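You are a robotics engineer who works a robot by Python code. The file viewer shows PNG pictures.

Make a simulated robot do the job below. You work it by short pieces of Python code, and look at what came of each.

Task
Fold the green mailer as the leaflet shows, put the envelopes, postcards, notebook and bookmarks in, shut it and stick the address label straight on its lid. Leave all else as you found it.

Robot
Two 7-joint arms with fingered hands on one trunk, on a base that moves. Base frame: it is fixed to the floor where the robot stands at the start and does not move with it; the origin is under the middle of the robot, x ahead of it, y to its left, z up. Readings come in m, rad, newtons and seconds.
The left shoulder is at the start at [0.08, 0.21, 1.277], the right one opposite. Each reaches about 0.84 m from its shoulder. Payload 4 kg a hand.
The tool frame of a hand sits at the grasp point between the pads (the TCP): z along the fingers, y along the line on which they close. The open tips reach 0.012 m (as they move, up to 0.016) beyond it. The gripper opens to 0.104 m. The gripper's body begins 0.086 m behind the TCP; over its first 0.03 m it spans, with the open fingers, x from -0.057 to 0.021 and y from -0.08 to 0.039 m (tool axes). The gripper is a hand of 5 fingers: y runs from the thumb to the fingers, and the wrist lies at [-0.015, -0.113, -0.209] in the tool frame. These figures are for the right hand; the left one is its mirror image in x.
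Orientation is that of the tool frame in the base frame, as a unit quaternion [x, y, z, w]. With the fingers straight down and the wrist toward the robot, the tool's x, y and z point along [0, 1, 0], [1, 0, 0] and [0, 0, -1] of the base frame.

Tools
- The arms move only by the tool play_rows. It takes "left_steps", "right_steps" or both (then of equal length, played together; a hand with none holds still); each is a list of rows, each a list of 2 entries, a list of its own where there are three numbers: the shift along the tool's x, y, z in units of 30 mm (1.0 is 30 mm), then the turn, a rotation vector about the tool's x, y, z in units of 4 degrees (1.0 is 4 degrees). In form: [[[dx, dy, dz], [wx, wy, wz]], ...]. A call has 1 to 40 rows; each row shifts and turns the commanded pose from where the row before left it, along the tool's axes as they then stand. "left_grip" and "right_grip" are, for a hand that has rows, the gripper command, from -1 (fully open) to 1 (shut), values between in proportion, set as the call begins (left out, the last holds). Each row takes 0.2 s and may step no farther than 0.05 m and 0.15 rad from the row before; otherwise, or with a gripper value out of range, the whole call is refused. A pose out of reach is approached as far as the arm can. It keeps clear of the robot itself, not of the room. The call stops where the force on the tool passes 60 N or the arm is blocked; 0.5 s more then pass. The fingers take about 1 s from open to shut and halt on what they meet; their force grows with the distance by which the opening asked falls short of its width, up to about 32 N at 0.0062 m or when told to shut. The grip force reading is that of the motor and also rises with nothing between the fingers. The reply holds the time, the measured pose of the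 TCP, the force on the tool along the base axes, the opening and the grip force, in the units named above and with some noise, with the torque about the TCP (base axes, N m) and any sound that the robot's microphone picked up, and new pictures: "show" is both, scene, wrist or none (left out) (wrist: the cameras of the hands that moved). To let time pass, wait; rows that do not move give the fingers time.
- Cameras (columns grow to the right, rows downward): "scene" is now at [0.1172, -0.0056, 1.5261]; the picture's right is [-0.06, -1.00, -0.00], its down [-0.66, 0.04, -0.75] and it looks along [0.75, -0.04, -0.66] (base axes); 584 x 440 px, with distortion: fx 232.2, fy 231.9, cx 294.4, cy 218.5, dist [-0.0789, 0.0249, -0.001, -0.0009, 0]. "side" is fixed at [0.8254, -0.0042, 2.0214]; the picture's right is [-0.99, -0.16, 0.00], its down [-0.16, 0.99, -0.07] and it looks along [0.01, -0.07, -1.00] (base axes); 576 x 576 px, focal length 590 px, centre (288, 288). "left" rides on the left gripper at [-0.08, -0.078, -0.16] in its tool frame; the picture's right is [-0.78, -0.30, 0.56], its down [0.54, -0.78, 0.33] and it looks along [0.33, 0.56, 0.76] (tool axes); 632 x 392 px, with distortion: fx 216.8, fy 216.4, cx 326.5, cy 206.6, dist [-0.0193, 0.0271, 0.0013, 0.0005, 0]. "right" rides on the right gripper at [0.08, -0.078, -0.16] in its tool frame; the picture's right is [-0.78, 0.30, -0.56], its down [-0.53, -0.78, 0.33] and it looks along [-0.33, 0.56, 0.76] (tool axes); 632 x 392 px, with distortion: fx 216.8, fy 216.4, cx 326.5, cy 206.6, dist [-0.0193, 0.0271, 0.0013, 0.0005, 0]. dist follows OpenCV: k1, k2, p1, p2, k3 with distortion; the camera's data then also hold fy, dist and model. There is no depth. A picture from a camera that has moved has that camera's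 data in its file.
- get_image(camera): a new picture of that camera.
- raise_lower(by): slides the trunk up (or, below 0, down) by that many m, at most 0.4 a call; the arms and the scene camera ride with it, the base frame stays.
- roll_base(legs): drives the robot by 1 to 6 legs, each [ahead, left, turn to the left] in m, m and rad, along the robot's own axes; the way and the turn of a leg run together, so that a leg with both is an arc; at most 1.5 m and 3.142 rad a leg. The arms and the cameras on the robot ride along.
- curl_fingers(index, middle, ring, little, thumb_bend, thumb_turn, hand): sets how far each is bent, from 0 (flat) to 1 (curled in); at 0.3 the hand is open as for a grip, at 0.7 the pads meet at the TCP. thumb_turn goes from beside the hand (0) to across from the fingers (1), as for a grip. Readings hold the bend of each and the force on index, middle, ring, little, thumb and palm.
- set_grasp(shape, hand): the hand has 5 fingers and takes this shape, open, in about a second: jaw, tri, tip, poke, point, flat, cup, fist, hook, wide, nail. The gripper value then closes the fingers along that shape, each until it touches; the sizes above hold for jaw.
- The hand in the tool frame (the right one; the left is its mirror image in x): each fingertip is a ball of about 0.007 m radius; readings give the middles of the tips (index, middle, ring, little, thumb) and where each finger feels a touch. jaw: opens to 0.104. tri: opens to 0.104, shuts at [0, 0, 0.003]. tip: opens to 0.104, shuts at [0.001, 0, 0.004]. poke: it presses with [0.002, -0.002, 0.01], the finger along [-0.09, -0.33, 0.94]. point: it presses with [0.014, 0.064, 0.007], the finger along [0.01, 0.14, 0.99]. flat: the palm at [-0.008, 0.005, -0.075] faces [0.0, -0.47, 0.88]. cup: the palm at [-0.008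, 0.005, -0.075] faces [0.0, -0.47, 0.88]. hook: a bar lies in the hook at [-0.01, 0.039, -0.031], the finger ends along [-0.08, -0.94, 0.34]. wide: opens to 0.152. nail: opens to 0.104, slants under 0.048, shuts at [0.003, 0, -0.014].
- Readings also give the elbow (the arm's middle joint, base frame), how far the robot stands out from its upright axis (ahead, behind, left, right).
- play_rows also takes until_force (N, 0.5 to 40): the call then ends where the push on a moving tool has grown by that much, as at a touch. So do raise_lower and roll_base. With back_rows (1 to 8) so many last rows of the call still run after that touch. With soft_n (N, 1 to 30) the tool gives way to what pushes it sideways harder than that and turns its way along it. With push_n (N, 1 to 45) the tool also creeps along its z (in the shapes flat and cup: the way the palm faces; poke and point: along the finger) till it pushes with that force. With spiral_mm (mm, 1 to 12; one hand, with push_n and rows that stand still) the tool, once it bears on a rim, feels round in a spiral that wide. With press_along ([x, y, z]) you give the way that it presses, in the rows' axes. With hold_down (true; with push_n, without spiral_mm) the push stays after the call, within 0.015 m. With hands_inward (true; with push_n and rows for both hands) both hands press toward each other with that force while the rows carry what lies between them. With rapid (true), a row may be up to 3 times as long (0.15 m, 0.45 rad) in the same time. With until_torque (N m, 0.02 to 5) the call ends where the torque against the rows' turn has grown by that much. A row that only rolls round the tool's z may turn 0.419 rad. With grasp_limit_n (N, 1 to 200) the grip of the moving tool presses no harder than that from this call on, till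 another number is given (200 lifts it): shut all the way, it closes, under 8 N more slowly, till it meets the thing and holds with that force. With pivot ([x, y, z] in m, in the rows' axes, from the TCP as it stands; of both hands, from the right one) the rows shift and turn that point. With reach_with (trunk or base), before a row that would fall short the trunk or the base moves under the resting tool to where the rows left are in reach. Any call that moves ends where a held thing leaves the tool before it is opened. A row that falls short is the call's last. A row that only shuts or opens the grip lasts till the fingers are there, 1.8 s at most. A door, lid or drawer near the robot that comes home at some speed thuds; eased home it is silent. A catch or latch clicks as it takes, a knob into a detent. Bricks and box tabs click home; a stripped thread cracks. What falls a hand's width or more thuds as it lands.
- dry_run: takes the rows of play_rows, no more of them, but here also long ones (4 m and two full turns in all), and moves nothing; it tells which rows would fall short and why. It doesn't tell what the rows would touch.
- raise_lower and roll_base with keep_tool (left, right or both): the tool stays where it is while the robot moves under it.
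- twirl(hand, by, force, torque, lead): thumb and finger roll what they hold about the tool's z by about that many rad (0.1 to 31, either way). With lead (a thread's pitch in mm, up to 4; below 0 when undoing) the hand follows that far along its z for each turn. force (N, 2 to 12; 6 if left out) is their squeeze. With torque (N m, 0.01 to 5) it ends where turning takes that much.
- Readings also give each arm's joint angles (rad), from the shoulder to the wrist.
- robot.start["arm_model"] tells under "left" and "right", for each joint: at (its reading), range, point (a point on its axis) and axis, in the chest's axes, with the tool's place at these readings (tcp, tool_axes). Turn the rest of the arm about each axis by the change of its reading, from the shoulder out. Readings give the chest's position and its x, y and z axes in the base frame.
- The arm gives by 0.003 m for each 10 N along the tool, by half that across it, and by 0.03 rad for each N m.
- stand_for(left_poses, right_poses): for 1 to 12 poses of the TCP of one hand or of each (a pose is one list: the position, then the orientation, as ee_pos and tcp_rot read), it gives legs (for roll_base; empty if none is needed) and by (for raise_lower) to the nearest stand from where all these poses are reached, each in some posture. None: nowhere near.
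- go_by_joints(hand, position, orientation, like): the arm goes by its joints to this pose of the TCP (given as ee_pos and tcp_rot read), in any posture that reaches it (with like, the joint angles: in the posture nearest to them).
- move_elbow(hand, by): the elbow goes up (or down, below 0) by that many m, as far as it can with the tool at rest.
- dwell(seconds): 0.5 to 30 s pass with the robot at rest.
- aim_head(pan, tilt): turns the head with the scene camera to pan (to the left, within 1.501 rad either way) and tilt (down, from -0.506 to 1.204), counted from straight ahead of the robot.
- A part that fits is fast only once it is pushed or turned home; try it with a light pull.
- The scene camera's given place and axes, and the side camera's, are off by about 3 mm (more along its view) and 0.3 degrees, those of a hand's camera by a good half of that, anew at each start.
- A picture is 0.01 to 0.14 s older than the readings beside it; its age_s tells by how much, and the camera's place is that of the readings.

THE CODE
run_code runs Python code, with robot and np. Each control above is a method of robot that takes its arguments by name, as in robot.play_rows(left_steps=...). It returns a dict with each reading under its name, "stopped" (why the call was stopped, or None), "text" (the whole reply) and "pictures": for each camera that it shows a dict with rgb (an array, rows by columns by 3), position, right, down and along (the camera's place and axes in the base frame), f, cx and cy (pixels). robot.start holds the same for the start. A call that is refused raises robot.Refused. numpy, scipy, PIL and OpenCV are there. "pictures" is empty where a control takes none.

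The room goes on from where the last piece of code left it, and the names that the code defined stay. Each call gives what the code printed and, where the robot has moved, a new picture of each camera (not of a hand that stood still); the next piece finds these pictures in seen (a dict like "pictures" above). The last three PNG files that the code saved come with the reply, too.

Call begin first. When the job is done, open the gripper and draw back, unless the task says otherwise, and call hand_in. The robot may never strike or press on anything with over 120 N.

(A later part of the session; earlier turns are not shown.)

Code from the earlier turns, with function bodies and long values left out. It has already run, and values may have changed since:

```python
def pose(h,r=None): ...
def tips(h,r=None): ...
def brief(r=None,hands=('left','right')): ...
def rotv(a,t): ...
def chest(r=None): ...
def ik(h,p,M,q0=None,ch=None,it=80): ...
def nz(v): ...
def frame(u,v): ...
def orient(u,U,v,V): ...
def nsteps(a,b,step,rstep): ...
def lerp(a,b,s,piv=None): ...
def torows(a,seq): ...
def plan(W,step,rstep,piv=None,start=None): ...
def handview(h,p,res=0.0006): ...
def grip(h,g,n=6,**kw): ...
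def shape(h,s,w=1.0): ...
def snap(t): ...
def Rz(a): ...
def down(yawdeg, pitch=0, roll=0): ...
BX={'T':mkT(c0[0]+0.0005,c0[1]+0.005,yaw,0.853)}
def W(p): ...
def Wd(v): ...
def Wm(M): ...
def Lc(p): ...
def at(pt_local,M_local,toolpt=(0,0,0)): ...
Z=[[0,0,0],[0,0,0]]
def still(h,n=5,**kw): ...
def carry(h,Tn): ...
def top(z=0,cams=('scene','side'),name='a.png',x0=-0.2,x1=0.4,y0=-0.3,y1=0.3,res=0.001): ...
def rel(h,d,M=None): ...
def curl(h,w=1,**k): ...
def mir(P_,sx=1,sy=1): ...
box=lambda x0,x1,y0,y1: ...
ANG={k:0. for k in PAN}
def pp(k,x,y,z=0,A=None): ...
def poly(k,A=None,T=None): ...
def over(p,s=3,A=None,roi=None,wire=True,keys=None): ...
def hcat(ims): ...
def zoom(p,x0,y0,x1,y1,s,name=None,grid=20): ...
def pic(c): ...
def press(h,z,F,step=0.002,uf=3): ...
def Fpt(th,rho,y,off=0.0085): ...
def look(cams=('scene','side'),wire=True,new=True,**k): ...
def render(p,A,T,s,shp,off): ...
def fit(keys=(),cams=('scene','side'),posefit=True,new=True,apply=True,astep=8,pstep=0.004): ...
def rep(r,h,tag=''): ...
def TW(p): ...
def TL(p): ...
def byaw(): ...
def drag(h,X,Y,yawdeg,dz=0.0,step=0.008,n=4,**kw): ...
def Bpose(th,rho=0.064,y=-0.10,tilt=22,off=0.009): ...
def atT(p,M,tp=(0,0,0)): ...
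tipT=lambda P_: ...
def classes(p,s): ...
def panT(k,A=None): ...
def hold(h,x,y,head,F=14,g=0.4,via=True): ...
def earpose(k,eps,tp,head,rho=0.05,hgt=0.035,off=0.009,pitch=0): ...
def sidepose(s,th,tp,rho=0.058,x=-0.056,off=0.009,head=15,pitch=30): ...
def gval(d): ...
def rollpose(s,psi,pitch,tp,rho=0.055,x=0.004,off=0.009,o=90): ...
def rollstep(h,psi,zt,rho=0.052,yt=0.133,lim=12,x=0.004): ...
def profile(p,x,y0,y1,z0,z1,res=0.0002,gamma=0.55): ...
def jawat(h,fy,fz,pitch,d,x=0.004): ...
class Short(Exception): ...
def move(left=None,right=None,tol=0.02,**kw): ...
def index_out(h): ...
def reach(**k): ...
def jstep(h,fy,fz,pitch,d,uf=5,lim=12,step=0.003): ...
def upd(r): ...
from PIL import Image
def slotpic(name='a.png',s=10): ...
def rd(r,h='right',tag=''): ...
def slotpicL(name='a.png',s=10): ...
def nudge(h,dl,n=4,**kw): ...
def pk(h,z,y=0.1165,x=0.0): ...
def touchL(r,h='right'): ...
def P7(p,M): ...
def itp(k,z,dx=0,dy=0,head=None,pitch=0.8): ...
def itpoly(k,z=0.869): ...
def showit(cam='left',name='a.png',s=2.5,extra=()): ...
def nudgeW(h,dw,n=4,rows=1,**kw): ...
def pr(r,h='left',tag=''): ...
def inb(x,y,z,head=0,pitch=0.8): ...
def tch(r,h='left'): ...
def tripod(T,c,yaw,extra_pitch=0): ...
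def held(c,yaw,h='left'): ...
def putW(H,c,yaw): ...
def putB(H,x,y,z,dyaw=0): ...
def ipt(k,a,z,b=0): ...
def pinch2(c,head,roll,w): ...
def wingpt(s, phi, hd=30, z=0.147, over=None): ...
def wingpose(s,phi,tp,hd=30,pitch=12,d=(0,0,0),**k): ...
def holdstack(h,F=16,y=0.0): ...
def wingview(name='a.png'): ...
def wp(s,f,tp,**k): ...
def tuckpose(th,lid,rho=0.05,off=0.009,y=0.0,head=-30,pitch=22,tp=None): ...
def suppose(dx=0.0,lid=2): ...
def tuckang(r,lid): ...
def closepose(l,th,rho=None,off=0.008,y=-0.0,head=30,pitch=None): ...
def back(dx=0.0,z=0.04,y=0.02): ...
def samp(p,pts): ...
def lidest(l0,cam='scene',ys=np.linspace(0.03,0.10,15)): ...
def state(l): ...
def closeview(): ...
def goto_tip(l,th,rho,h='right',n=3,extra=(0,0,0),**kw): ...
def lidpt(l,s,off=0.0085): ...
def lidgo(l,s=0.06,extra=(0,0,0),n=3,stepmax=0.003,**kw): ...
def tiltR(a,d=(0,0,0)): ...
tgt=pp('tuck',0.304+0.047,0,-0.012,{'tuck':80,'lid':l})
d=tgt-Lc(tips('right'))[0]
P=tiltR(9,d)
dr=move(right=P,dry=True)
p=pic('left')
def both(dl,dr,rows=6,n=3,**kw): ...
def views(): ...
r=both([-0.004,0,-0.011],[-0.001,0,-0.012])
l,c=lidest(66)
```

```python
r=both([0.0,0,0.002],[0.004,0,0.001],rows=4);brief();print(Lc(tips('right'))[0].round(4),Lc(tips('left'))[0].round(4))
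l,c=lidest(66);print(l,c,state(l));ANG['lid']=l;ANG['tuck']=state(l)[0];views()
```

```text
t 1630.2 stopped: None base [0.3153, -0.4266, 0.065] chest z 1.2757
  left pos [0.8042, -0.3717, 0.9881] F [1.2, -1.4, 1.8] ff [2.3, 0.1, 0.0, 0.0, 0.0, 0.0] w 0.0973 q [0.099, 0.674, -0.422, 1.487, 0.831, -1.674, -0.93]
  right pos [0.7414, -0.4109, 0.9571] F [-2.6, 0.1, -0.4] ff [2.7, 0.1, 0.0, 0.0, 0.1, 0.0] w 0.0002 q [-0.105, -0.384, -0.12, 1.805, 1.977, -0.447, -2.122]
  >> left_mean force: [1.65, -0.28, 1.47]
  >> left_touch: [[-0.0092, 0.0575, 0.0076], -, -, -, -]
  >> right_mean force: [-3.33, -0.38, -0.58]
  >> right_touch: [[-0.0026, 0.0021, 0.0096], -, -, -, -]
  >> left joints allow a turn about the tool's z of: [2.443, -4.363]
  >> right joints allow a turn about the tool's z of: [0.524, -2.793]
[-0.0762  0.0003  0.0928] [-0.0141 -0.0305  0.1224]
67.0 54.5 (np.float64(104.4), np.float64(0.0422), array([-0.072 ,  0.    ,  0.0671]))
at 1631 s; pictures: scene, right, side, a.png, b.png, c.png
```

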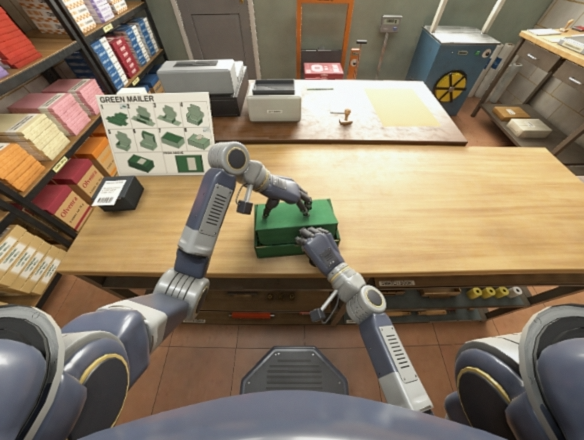

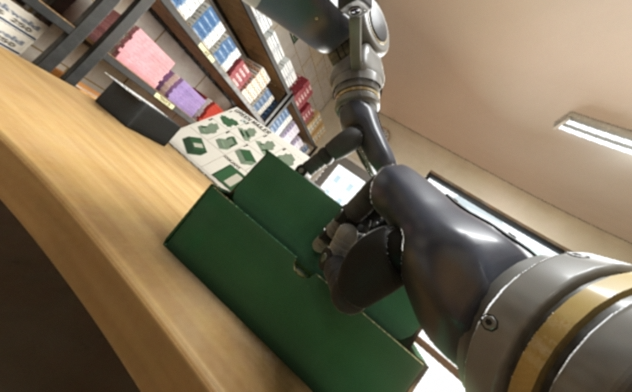

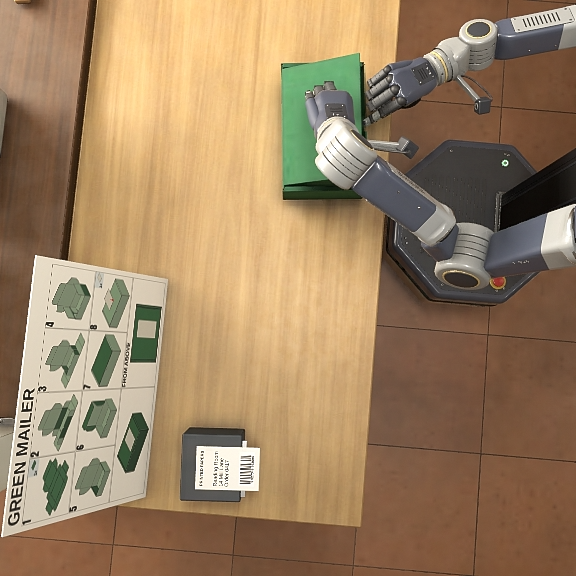

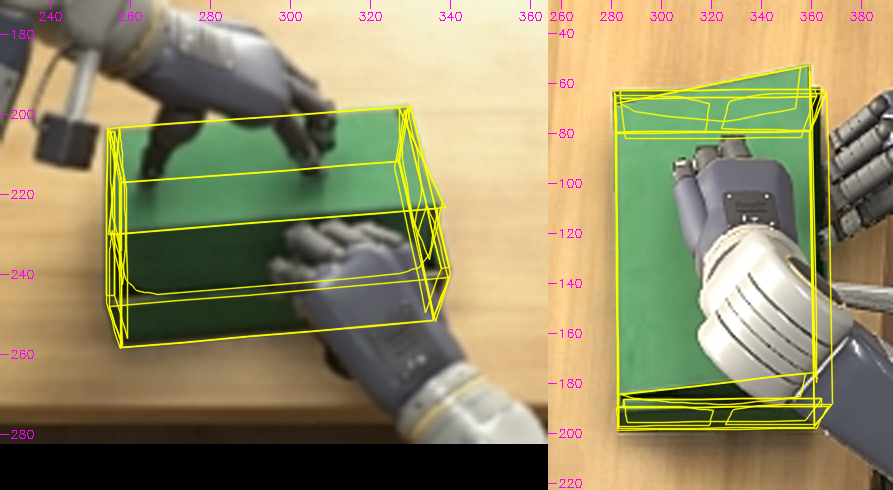

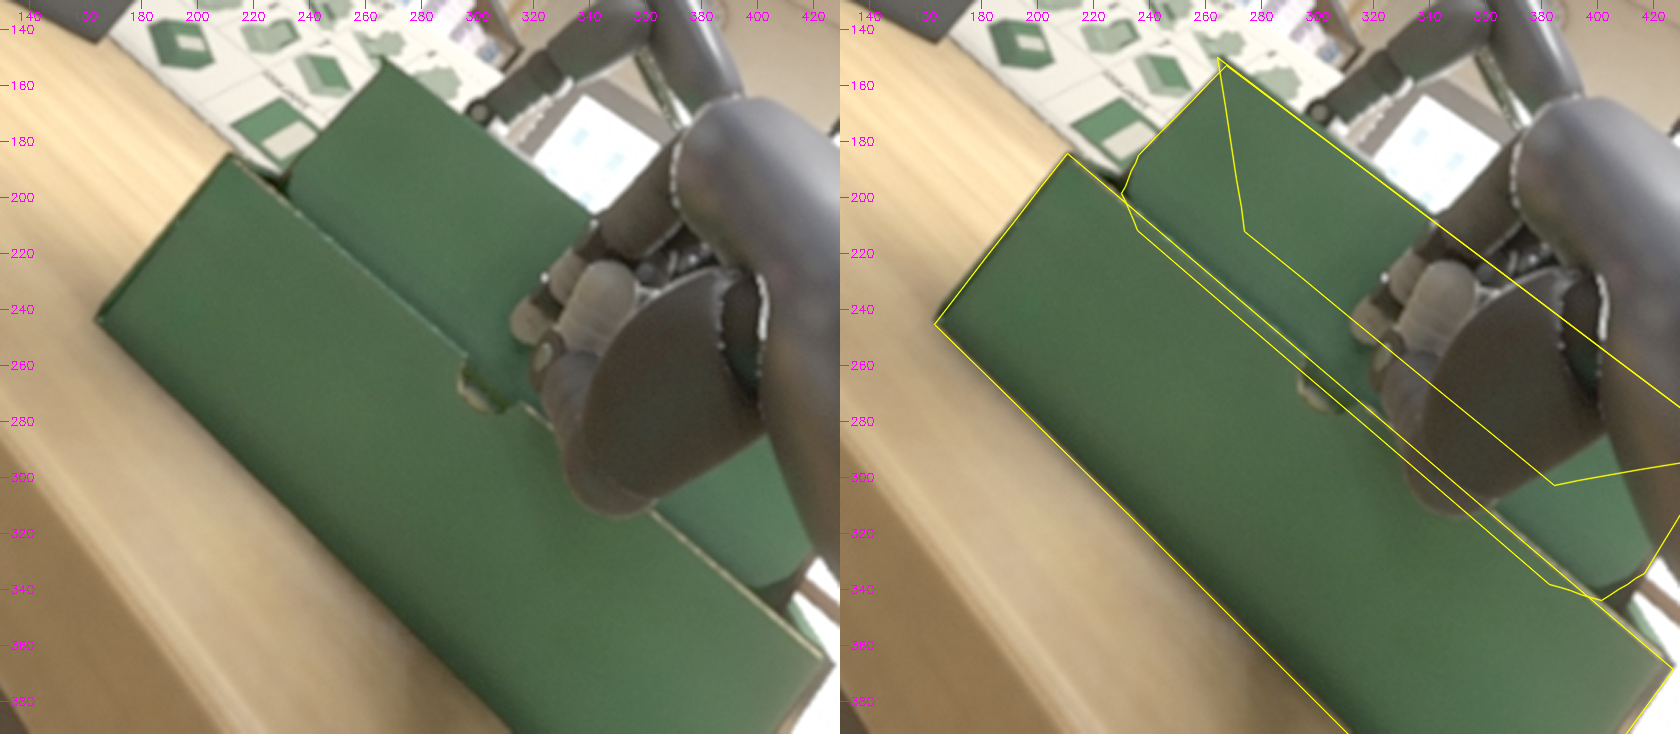

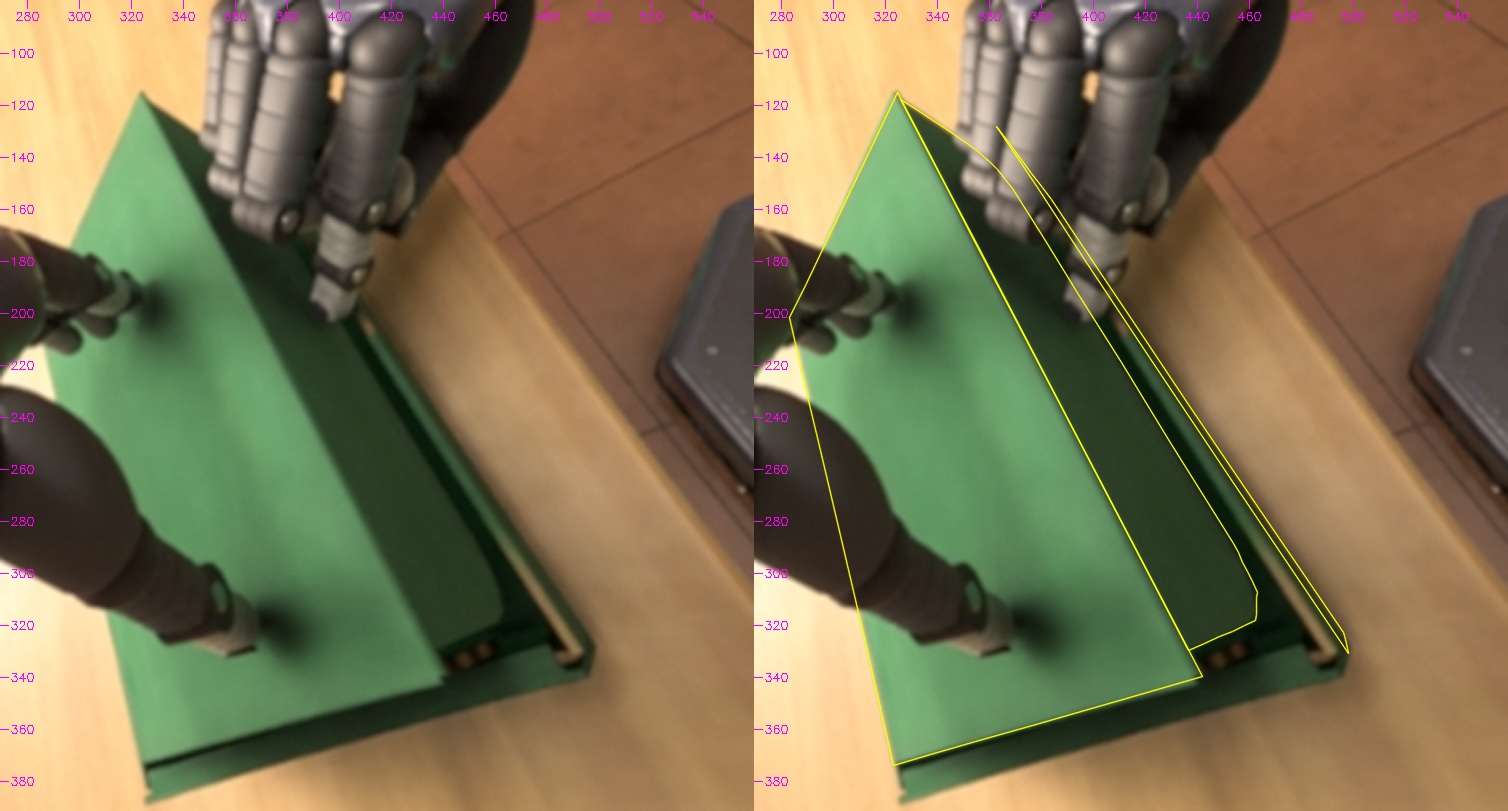

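```python
r=both([-0.002,0,-0.007],[-0.003,0,-0.002],rows=4,n=2);print(Lc(tips('right'))[0].round(4),Lc(tips('left'))[0].round(4),lidest(70));brief()
r=both([-0.001,0,-0.003],[-0.025,0,0.004],rows=8);brief();print(Lc(tips('right'))[0].round(4),Lc(tips('left'))[0].round(4))
l,c=lidest(71);print(l,c);ANG['lid']=l;ANG['tuck']=96;views()
```

```text
[-0.0766  0.0012  0.091 ] [-0.0173 -0.0306  0.1156] (np.float64(70.0), np.float64(50.3))
t 1632.4 stopped: None base [0.3152, -0.4266, 0.065] chest z 1.2757
  left pos [0.8014, -0.3726, 0.9804] F [0.6, -2.1, 3.8] ff [2.9, 0.0, 0.1, 0.1, 0.1, 0.0] w 0.0973 q [0.103, 0.654, -0.426, 1.491, 0.826, -1.662, -0.942]
  right pos [0.7394, -0.4114, 0.9539] F [-3.2, -0.3, -0.4] ff [2.5, 0.0, 0.0, 0.1, 0.1, 0.0] w 0.0002 q [-0.094, -0.393, -0.127, 1.801, 1.993, -0.454, -2.145]
  >> left_mean force: [0.83, -0.62, 2.75]
  >> left_touch: [[-0.0086, 0.0564, 0.0076], -, -, -, -]
  >> right_mean force: [-3.11, -0.19, -0.42]
  >> right_touch: [[-0.004, 0.0046, 0.0099], -, -, -, -]
  >> left joints allow a turn about the tool's z of: [2.443, -4.363]
  >> right joints allow a turn about the tool's z of: [0.524, -2.793]
t 1635.5 stopped: None base [0.3152, -0.4266, 0.065] chest z 1.2752
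  left pos [0.8012, -0.3728, 0.9768] F [0.3, 1.5, 2.3] ff [2.0, 0.0, 0.0, 0.0, 0.2, 0.0] w 0.0984 q [0.103, 0.651, -0.428, 1.485, 0.82, -1.656, -0.948]
  right pos [0.7139, -0.4147, 0.9581] F [0.3, 0.1, 0.7] ff [0.0, 0.0, 0.1, 0.0, 0.0, 0.1] w 0.0002 q [-0.094, -0.485, -0.127, 1.859, 2.042, -0.471, -2.213]
  >> left_mean force: [0.39, 1.25, 2.32]
  >> left_touch: [[-0.0085, 0.0607, 0.0071], -, -, -, -]
  >> right_mean force: [0.3, 0.09, -0.06]
  >> left joints allow a turn about the tool's z of: [2.443, -4.363]
  >> right joints allow a turn about the tool's z of: [0.524, -2.793]
[-0.1047  0.0021  0.0944] [-0.018  -0.0352  0.1125]
71.25 48.5
at 1636 s; pictures: scene, right, left, side, a.png, b.png, c.png
```

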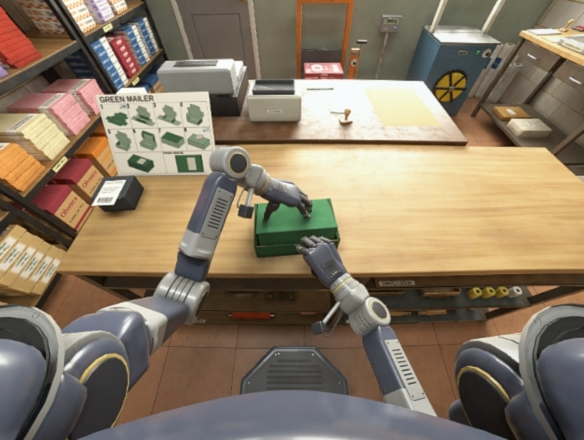

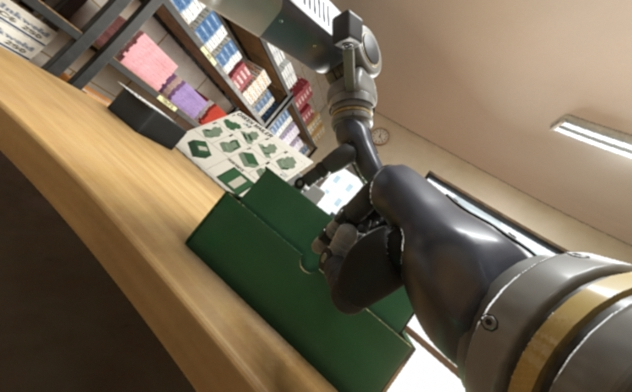

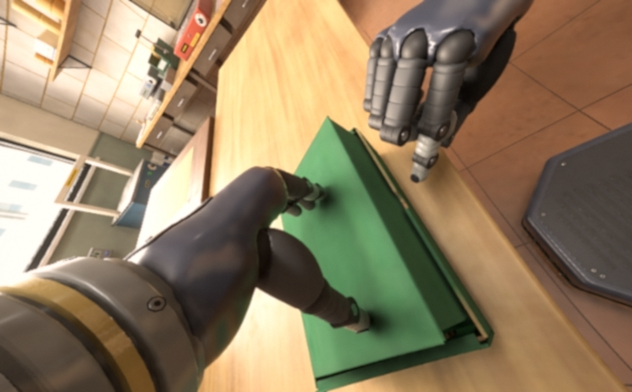

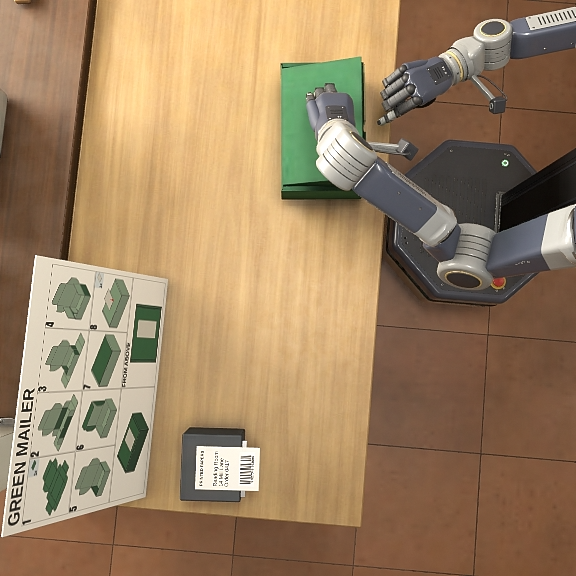

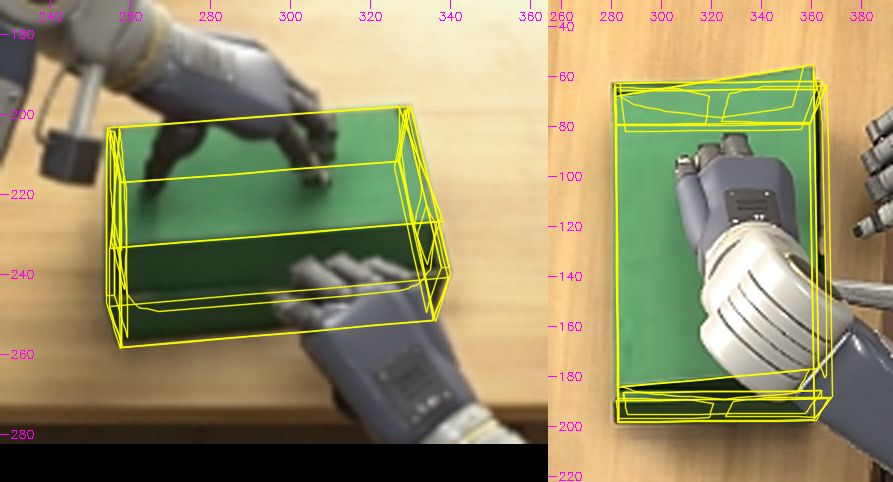

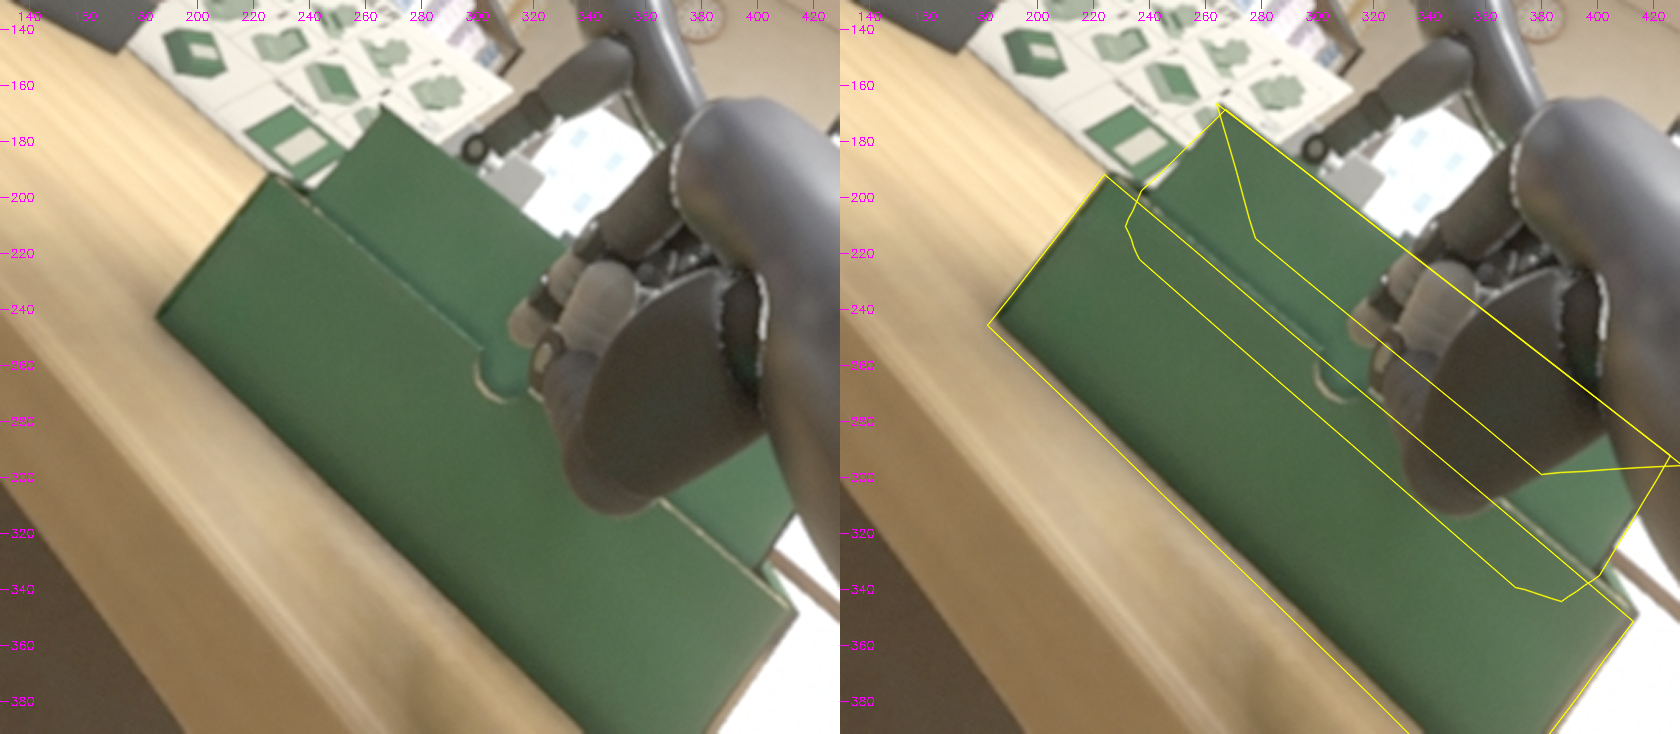

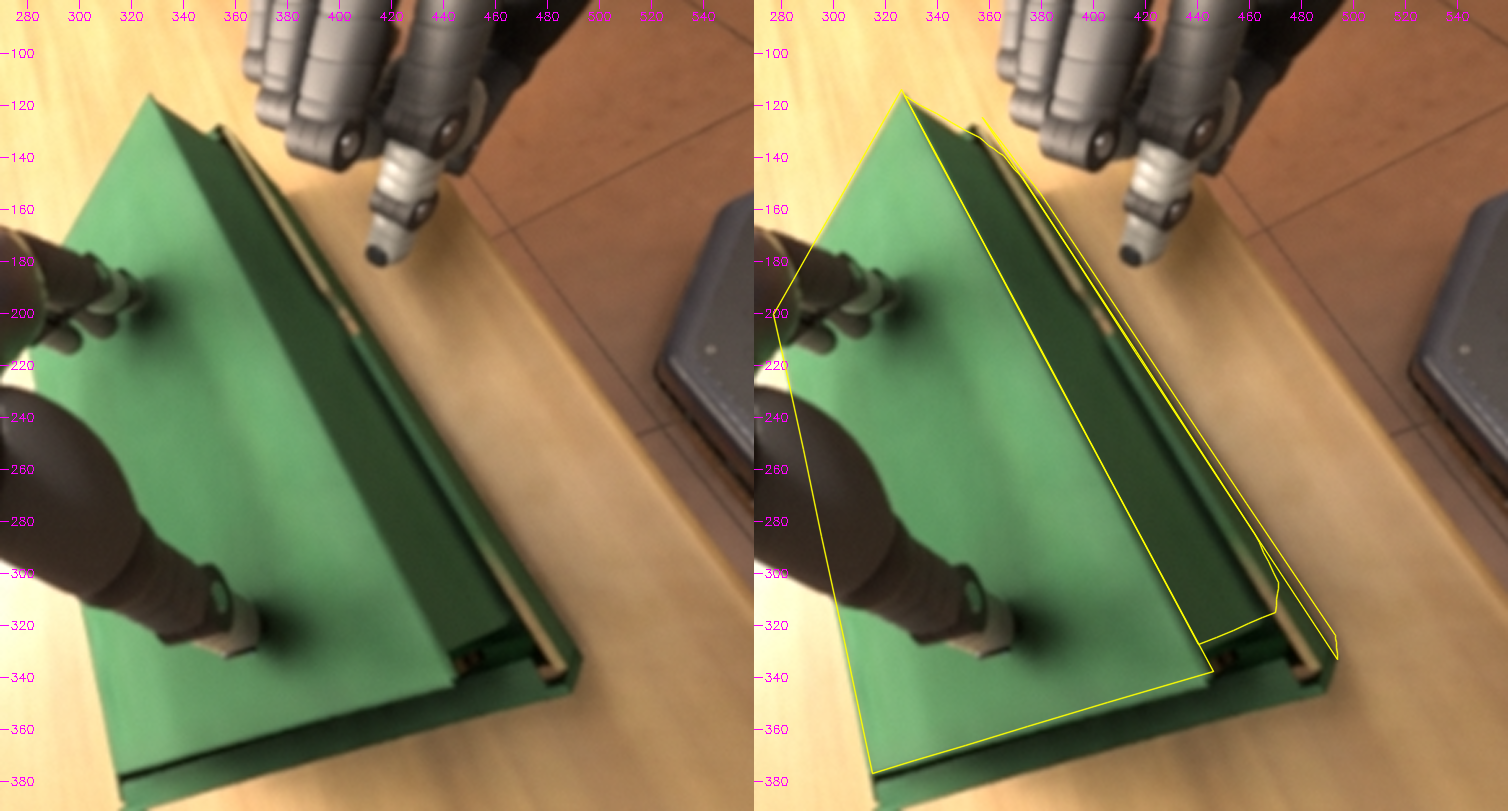

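```python
for i in range(3):
    r=nudgeW('left',Wd([-0.0015,0,-0.007]),n=3,rows=3)
    print(Lc(tips('left'))[[0,1,4]].round(4).tolist(),[s for s in r['text'].split('\n') if 'left_mean' in s],r['left_finger_force'] if 'left_finger_force' in r else '');brief()
    F=np.array(r['left_force']) if 'left_force' in r else None
    if F is not None and np.linalg.norm(F)>12: break
l,c=lidest(82);print(l,c);ANG['lid']=l;ANG['tuck']=93;views()
```

```text
[[-0.0192, -0.0351, 0.1055], [-0.0017, -0.0339, 0.1052], [-0.0127, 0.084, 0.1067]] ['left_mean force: [0.62, 0.33, 2.13]'] 
t 1637.2 stopped: None base [0.3152, -0.4266, 0.065] chest z 1.2752
  left pos [0.8, -0.3729, 0.9698] F [0.9, -0.2, 1.9] ff [1.8, 0.0, 0.0, 0.0, 0.4, 0.0] w 0.0973 q [0.105, 0.632, -0.431, 1.489, 0.813, -1.646, -0.956]
  right pos [0.7139, -0.4149, 0.958] F [0.4, -0.2, 0.6] ff [0.0, 0.1, 0.0, 0.1, 0.0, 0.0] w 0.0002 q [-0.094, -0.483, -0.127, 1.859, 2.042, -0.471, -2.213]
  >> left_mean force: [0.62, 0.33, 2.13]
  >> left_touch: [[-0.0081, 0.0606, 0.0069], -, -, -, [-0.0028, -0.0597, 0.0077]]
  >> right_mean force: [0.04, 0.11, -0.03]
  >> left joints allow a turn about the tool's z of: [2.443, -4.363]
[[-0.0201, -0.0342, 0.0993], [-0.003, -0.0334, 0.099], [-0.0148, 0.0865, 0.0992]] ['left_mean force: [0.44, -0.27, 1.7]'] 
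t 1638.7 stopped: None base [0.3152, -0.4266, 0.065] chest z 1.2752
  left pos [0.7986, -0.3727, 0.9636] F [-0.1, -0.5, 1.7] ff [1.3, 0.1, 0.0, 0.0, 0.0, 0.0] w 0.1036 q [0.106, 0.618, -0.435, 1.487, 0.808, -1.634, -0.965]
  right pos [0.7139, -0.415, 0.958] F [-0.2, 0.1, -0.2] ff [0.0, 0.0, 0.0, 0.0, 0.0, 0.1] w 0.0002 q [-0.094, -0.483, -0.127, 1.859, 2.042, -0.471, -2.213]
  >> left_mean force: [0.44, -0.27, 1.7]
  >> left_touch: [[-0.009, 0.0608, 0.0081], -, -, -, -]
  >> right_mean force: [0.25, 0.32, -0.22]
  >> left joints allow a turn about the tool's z of: [2.443, -4.363]
[[-0.0229, -0.0312, 0.0899], [-0.0051, -0.0344, 0.0914], [-0.0168, 0.0856, 0.0913]] ['left_mean force: [0.58, -0.23, 1.95]'] 
t 1640.4 stopped: None base [0.3153, -0.4266, 0.065] chest z 1.2752
  left pos [0.7967, -0.374, 0.9559] F [0.0, 0.2, 1.7] ff [0.7, 1.3, 0.1, 0.0, 0.0, 0.0] w 0.0979 q [0.108, 0.597, -0.438, 1.487, 0.801, -1.618, -0.977]
  right pos [0.7138, -0.4148, 0.958] F [-0.4, 1.2, 0.1] ff [0.0, 0.0, 0.0, 0.0, 0.1, 0.0] w 0.0002 q [-0.094, -0.483, -0.127, 1.859, 2.042, -0.471, -2.213]
  >> left_mean force: [0.58, -0.23, 1.95]
  >> left_touch: [[-0.0072, 0.0562, 0.01], [0.007, 0.0621, 0.0114], -, -, -]
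  >> right_mean force: [-0.06, -0.34, 0.29]
  >> left joints allow a turn about the tool's z of: [2.443, -4.363]
84.5 42.3
at 1641 s; pictures: scene, left, side, a.png, b.png, c.png
```

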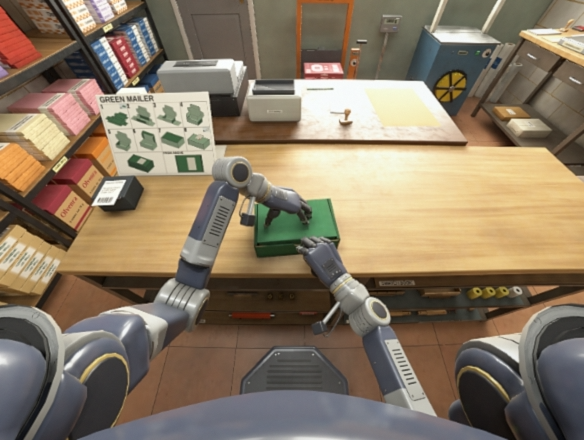

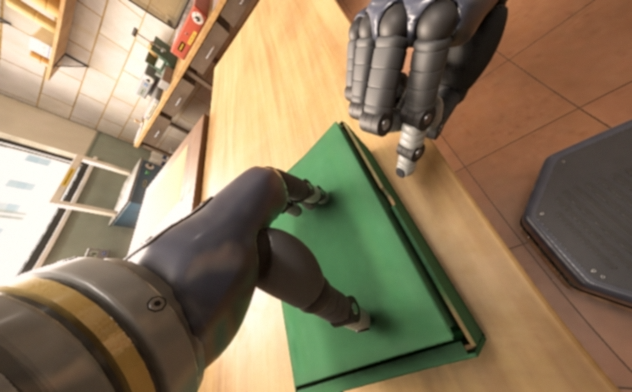

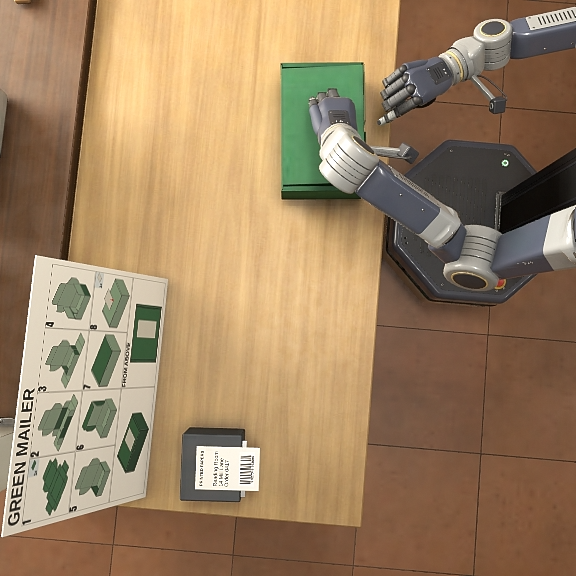

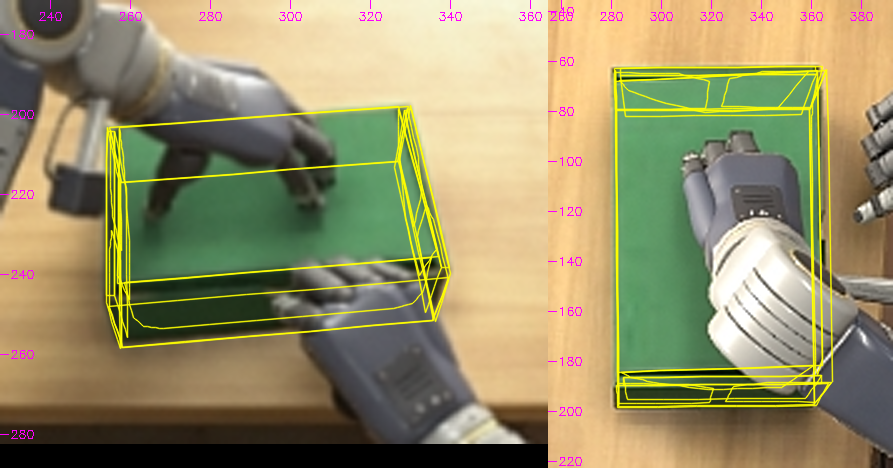

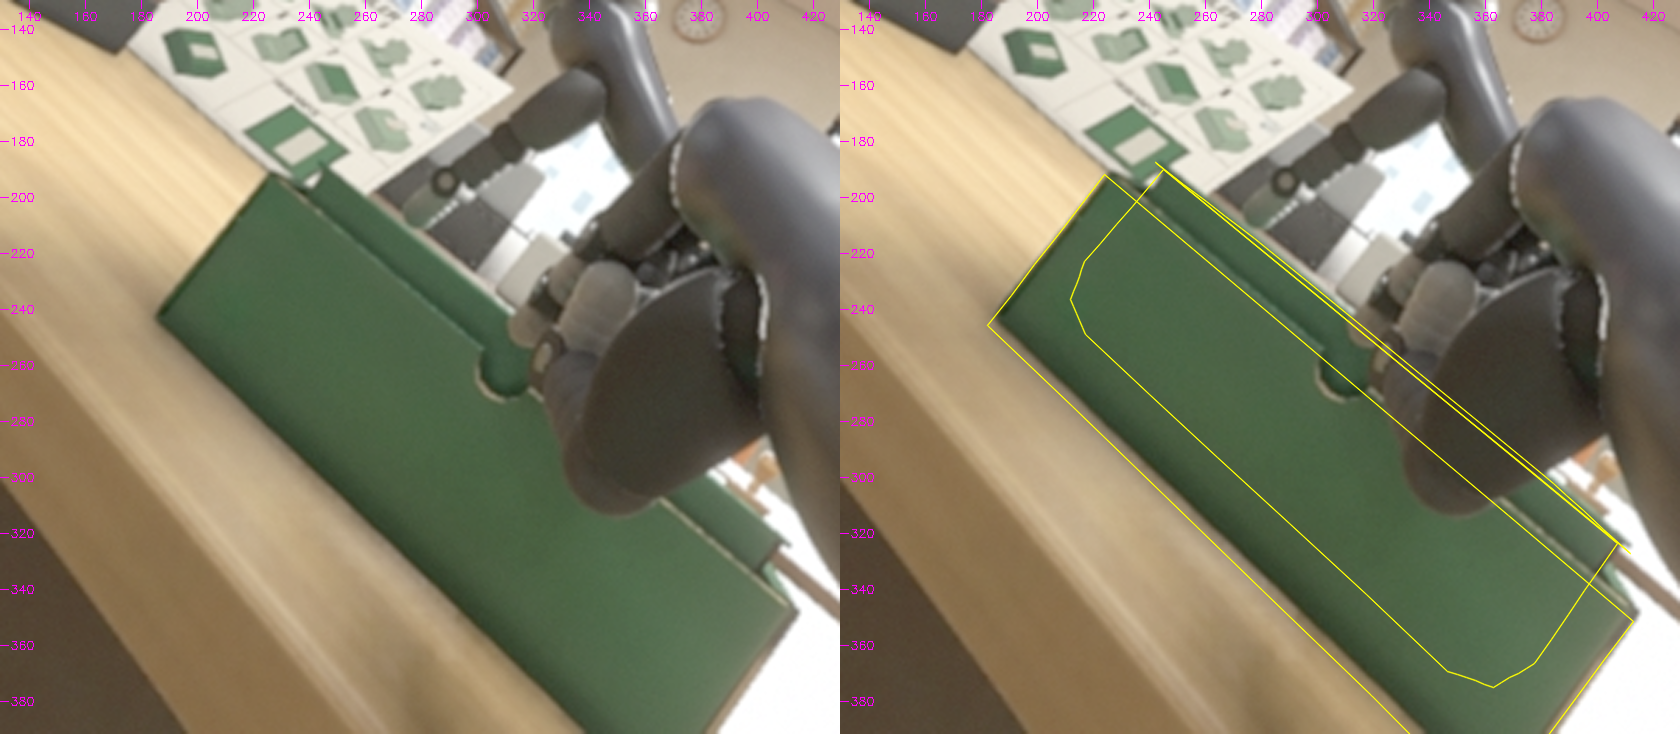

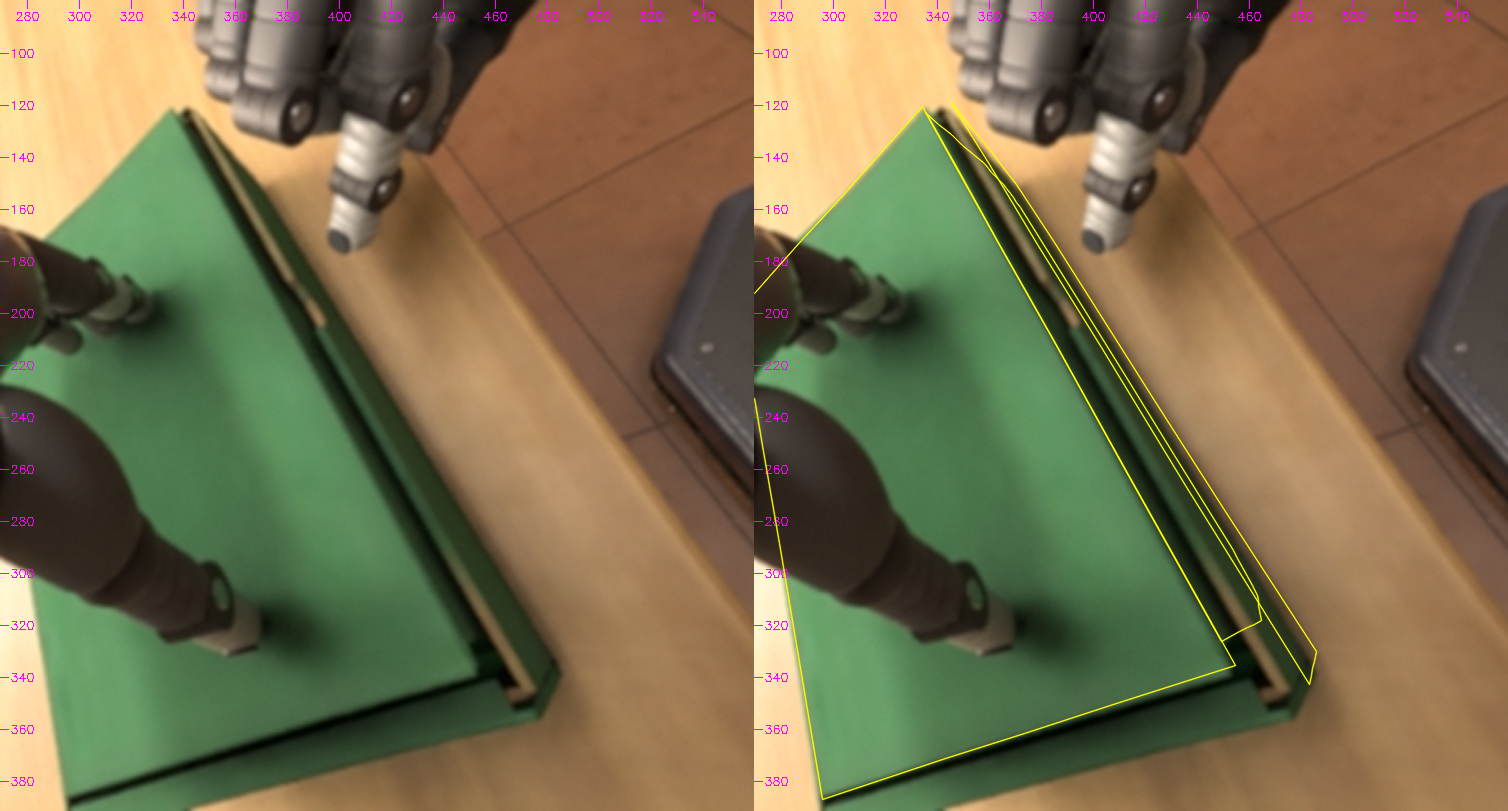

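```python
import re
def mf(r,h):
    m=re.search(h+r'_mean force: (\[.*?\])',r['text']);return np.array(eval(m.group(1))) if m else None
for i in range(7):
    r=nudgeW('left',Wd([0,0,-0.003]),n=4,rows=1);F=mf(r,'left')
    print(Lc(tips('left'))[[0,1,4]].round(4).tolist(),F,lidest(88))
    if F[2]>6: break
l,c=lidest(88);print(l,c);ANG['lid']=l;ANG['tuck']=90;views()
```

```text
[[-0.0233, -0.0328, 0.0879], [-0.0067, -0.0337, 0.0882], [-0.0186, 0.0856, 0.0885]] [0.65 0.43 1.88] (np.float64(86.0), np.float64(42.8))
[[-0.0225, -0.0307, 0.0837], [-0.0052, -0.034, 0.0854], [-0.0171, 0.0854, 0.0859]] [-0.4   0.34  1.3 ] (np.float64(88.0), np.float64(39.3))
[[-0.0217, -0.0342, 0.0817], [-0.0052, -0.0357, 0.0814], [-0.0164, 0.0845, 0.0821]] [-0.29  0.11  1.3 ] (np.float64(88.75), np.float64(21.9))
[[-0.0216, -0.0324, 0.0786], [-0.0048, -0.0316, 0.0789], [-0.0162, 0.0872, 0.0801]] [-0.03 -0.08  2.39] (np.float64(94.5), np.float64(20.7))
[[-0.021, -0.0346, 0.0779], [-0.0042, -0.0337, 0.0782], [-0.0158, 0.0851, 0.0784]] [0.17 0.39 4.87] (np.float64(94.5), np.float64(21.1))
[[-0.0209, -0.0326, 0.0784], [-0.0041, -0.0317, 0.0788], [-0.0156, 0.0867, 0.0786]] [-0.52  1.98  9.66] (np.float64(94.75), np.float64(21.2))
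94.75 21.0
at 1653 s; pictures: scene, left, side, a.png, b.png, c.png
```

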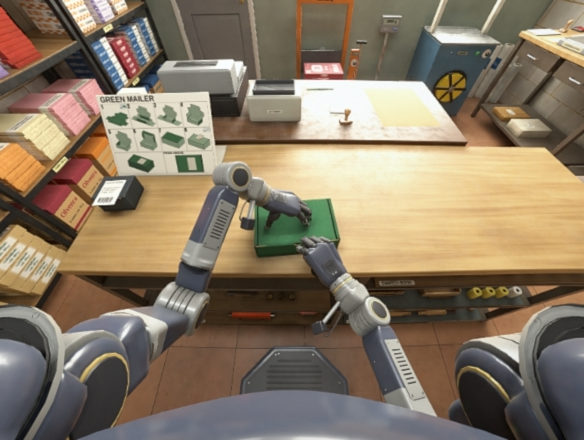

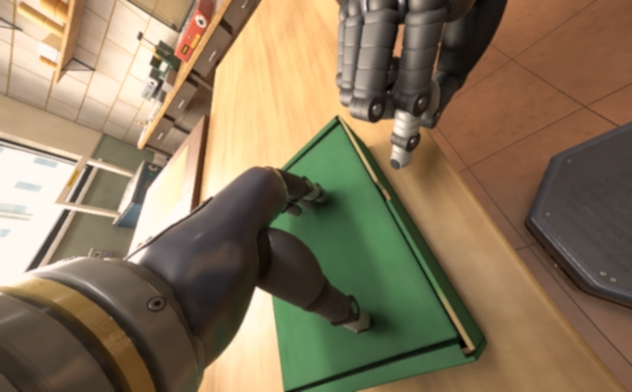

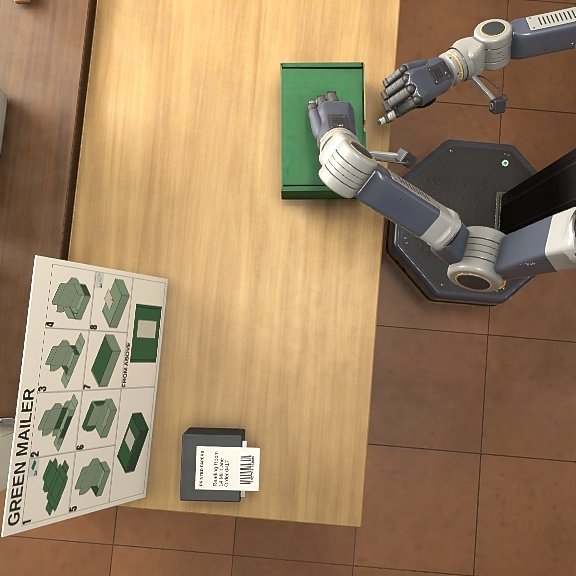

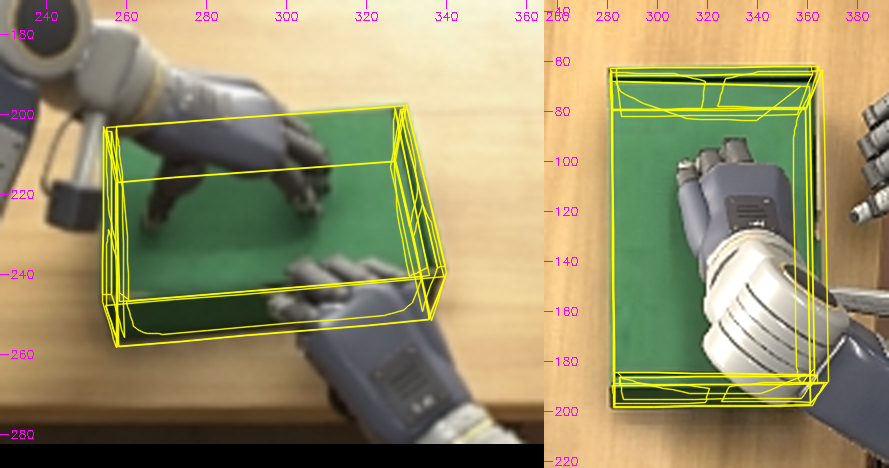

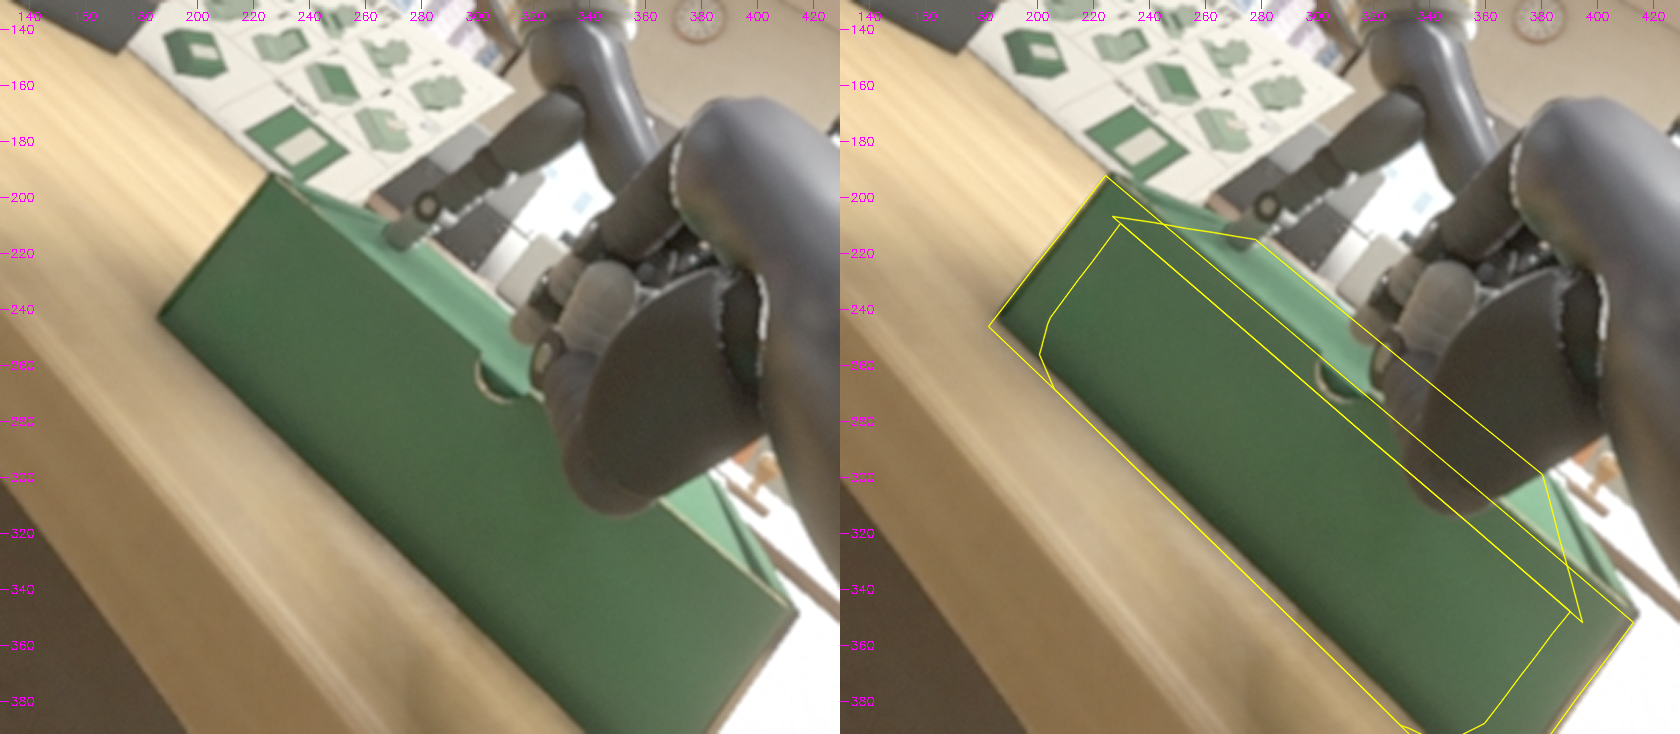

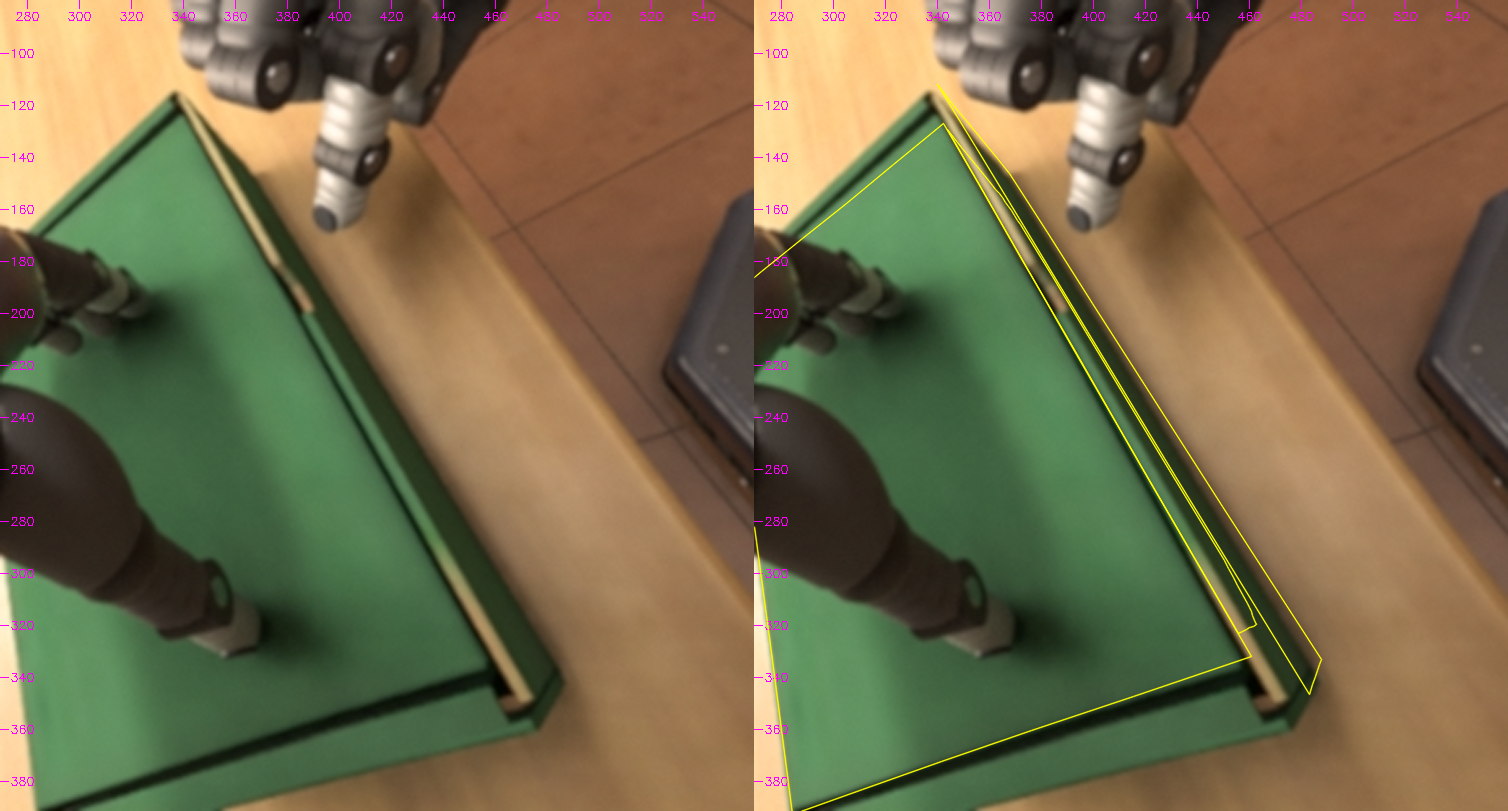

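```python
for i in range(6):
    r=nudgeW('left',Wd([0,0,0.003]),n=4,rows=1);F=mf(r,'left')
    print(Lc(tips('left'))[[0,1,4]].round(4).tolist(),F)
r=nudgeW('left',Wd([0,0,0.04]),n=4,rows=8);upd(robot.dwell(seconds=3))
ANG['lid']=90;ANG['tuck']=90;views()
```

```text
[[-0.0213, -0.034, 0.0788], [-0.0044, -0.0332, 0.0791], [-0.0158, 0.0852, 0.0794]] [-0.43  0.88  5.01]
[[-0.0225, -0.0344, 0.0785], [-0.0057, -0.0335, 0.0787], [-0.0173, 0.0848, 0.0808]] [ 0.14 -0.37  0.53]
[[-0.0222, -0.0336, 0.083], [-0.0054, -0.0328, 0.0832], [-0.017, 0.0856, 0.0853]] [0.35 0.04 0.11]
[[-0.0222, -0.0339, 0.0839], [-0.0054, -0.0331, 0.0841], [-0.017, 0.0853, 0.0862]] [-0.13 -0.09  0.13]
[[-0.023, -0.0338, 0.0871], [-0.0062, -0.0329, 0.0873], [-0.0178, 0.0854, 0.0894]] [-0.08  0.04 -0.34]
[[-0.0211, -0.0336, 0.0905], [-0.0042, -0.0327, 0.0907], [-0.0158, 0.0856, 0.0928]] [-0.04  0.11 -0.18]
at 1665 s; pictures: scene, left, side, a.png, b.png, c.png
```

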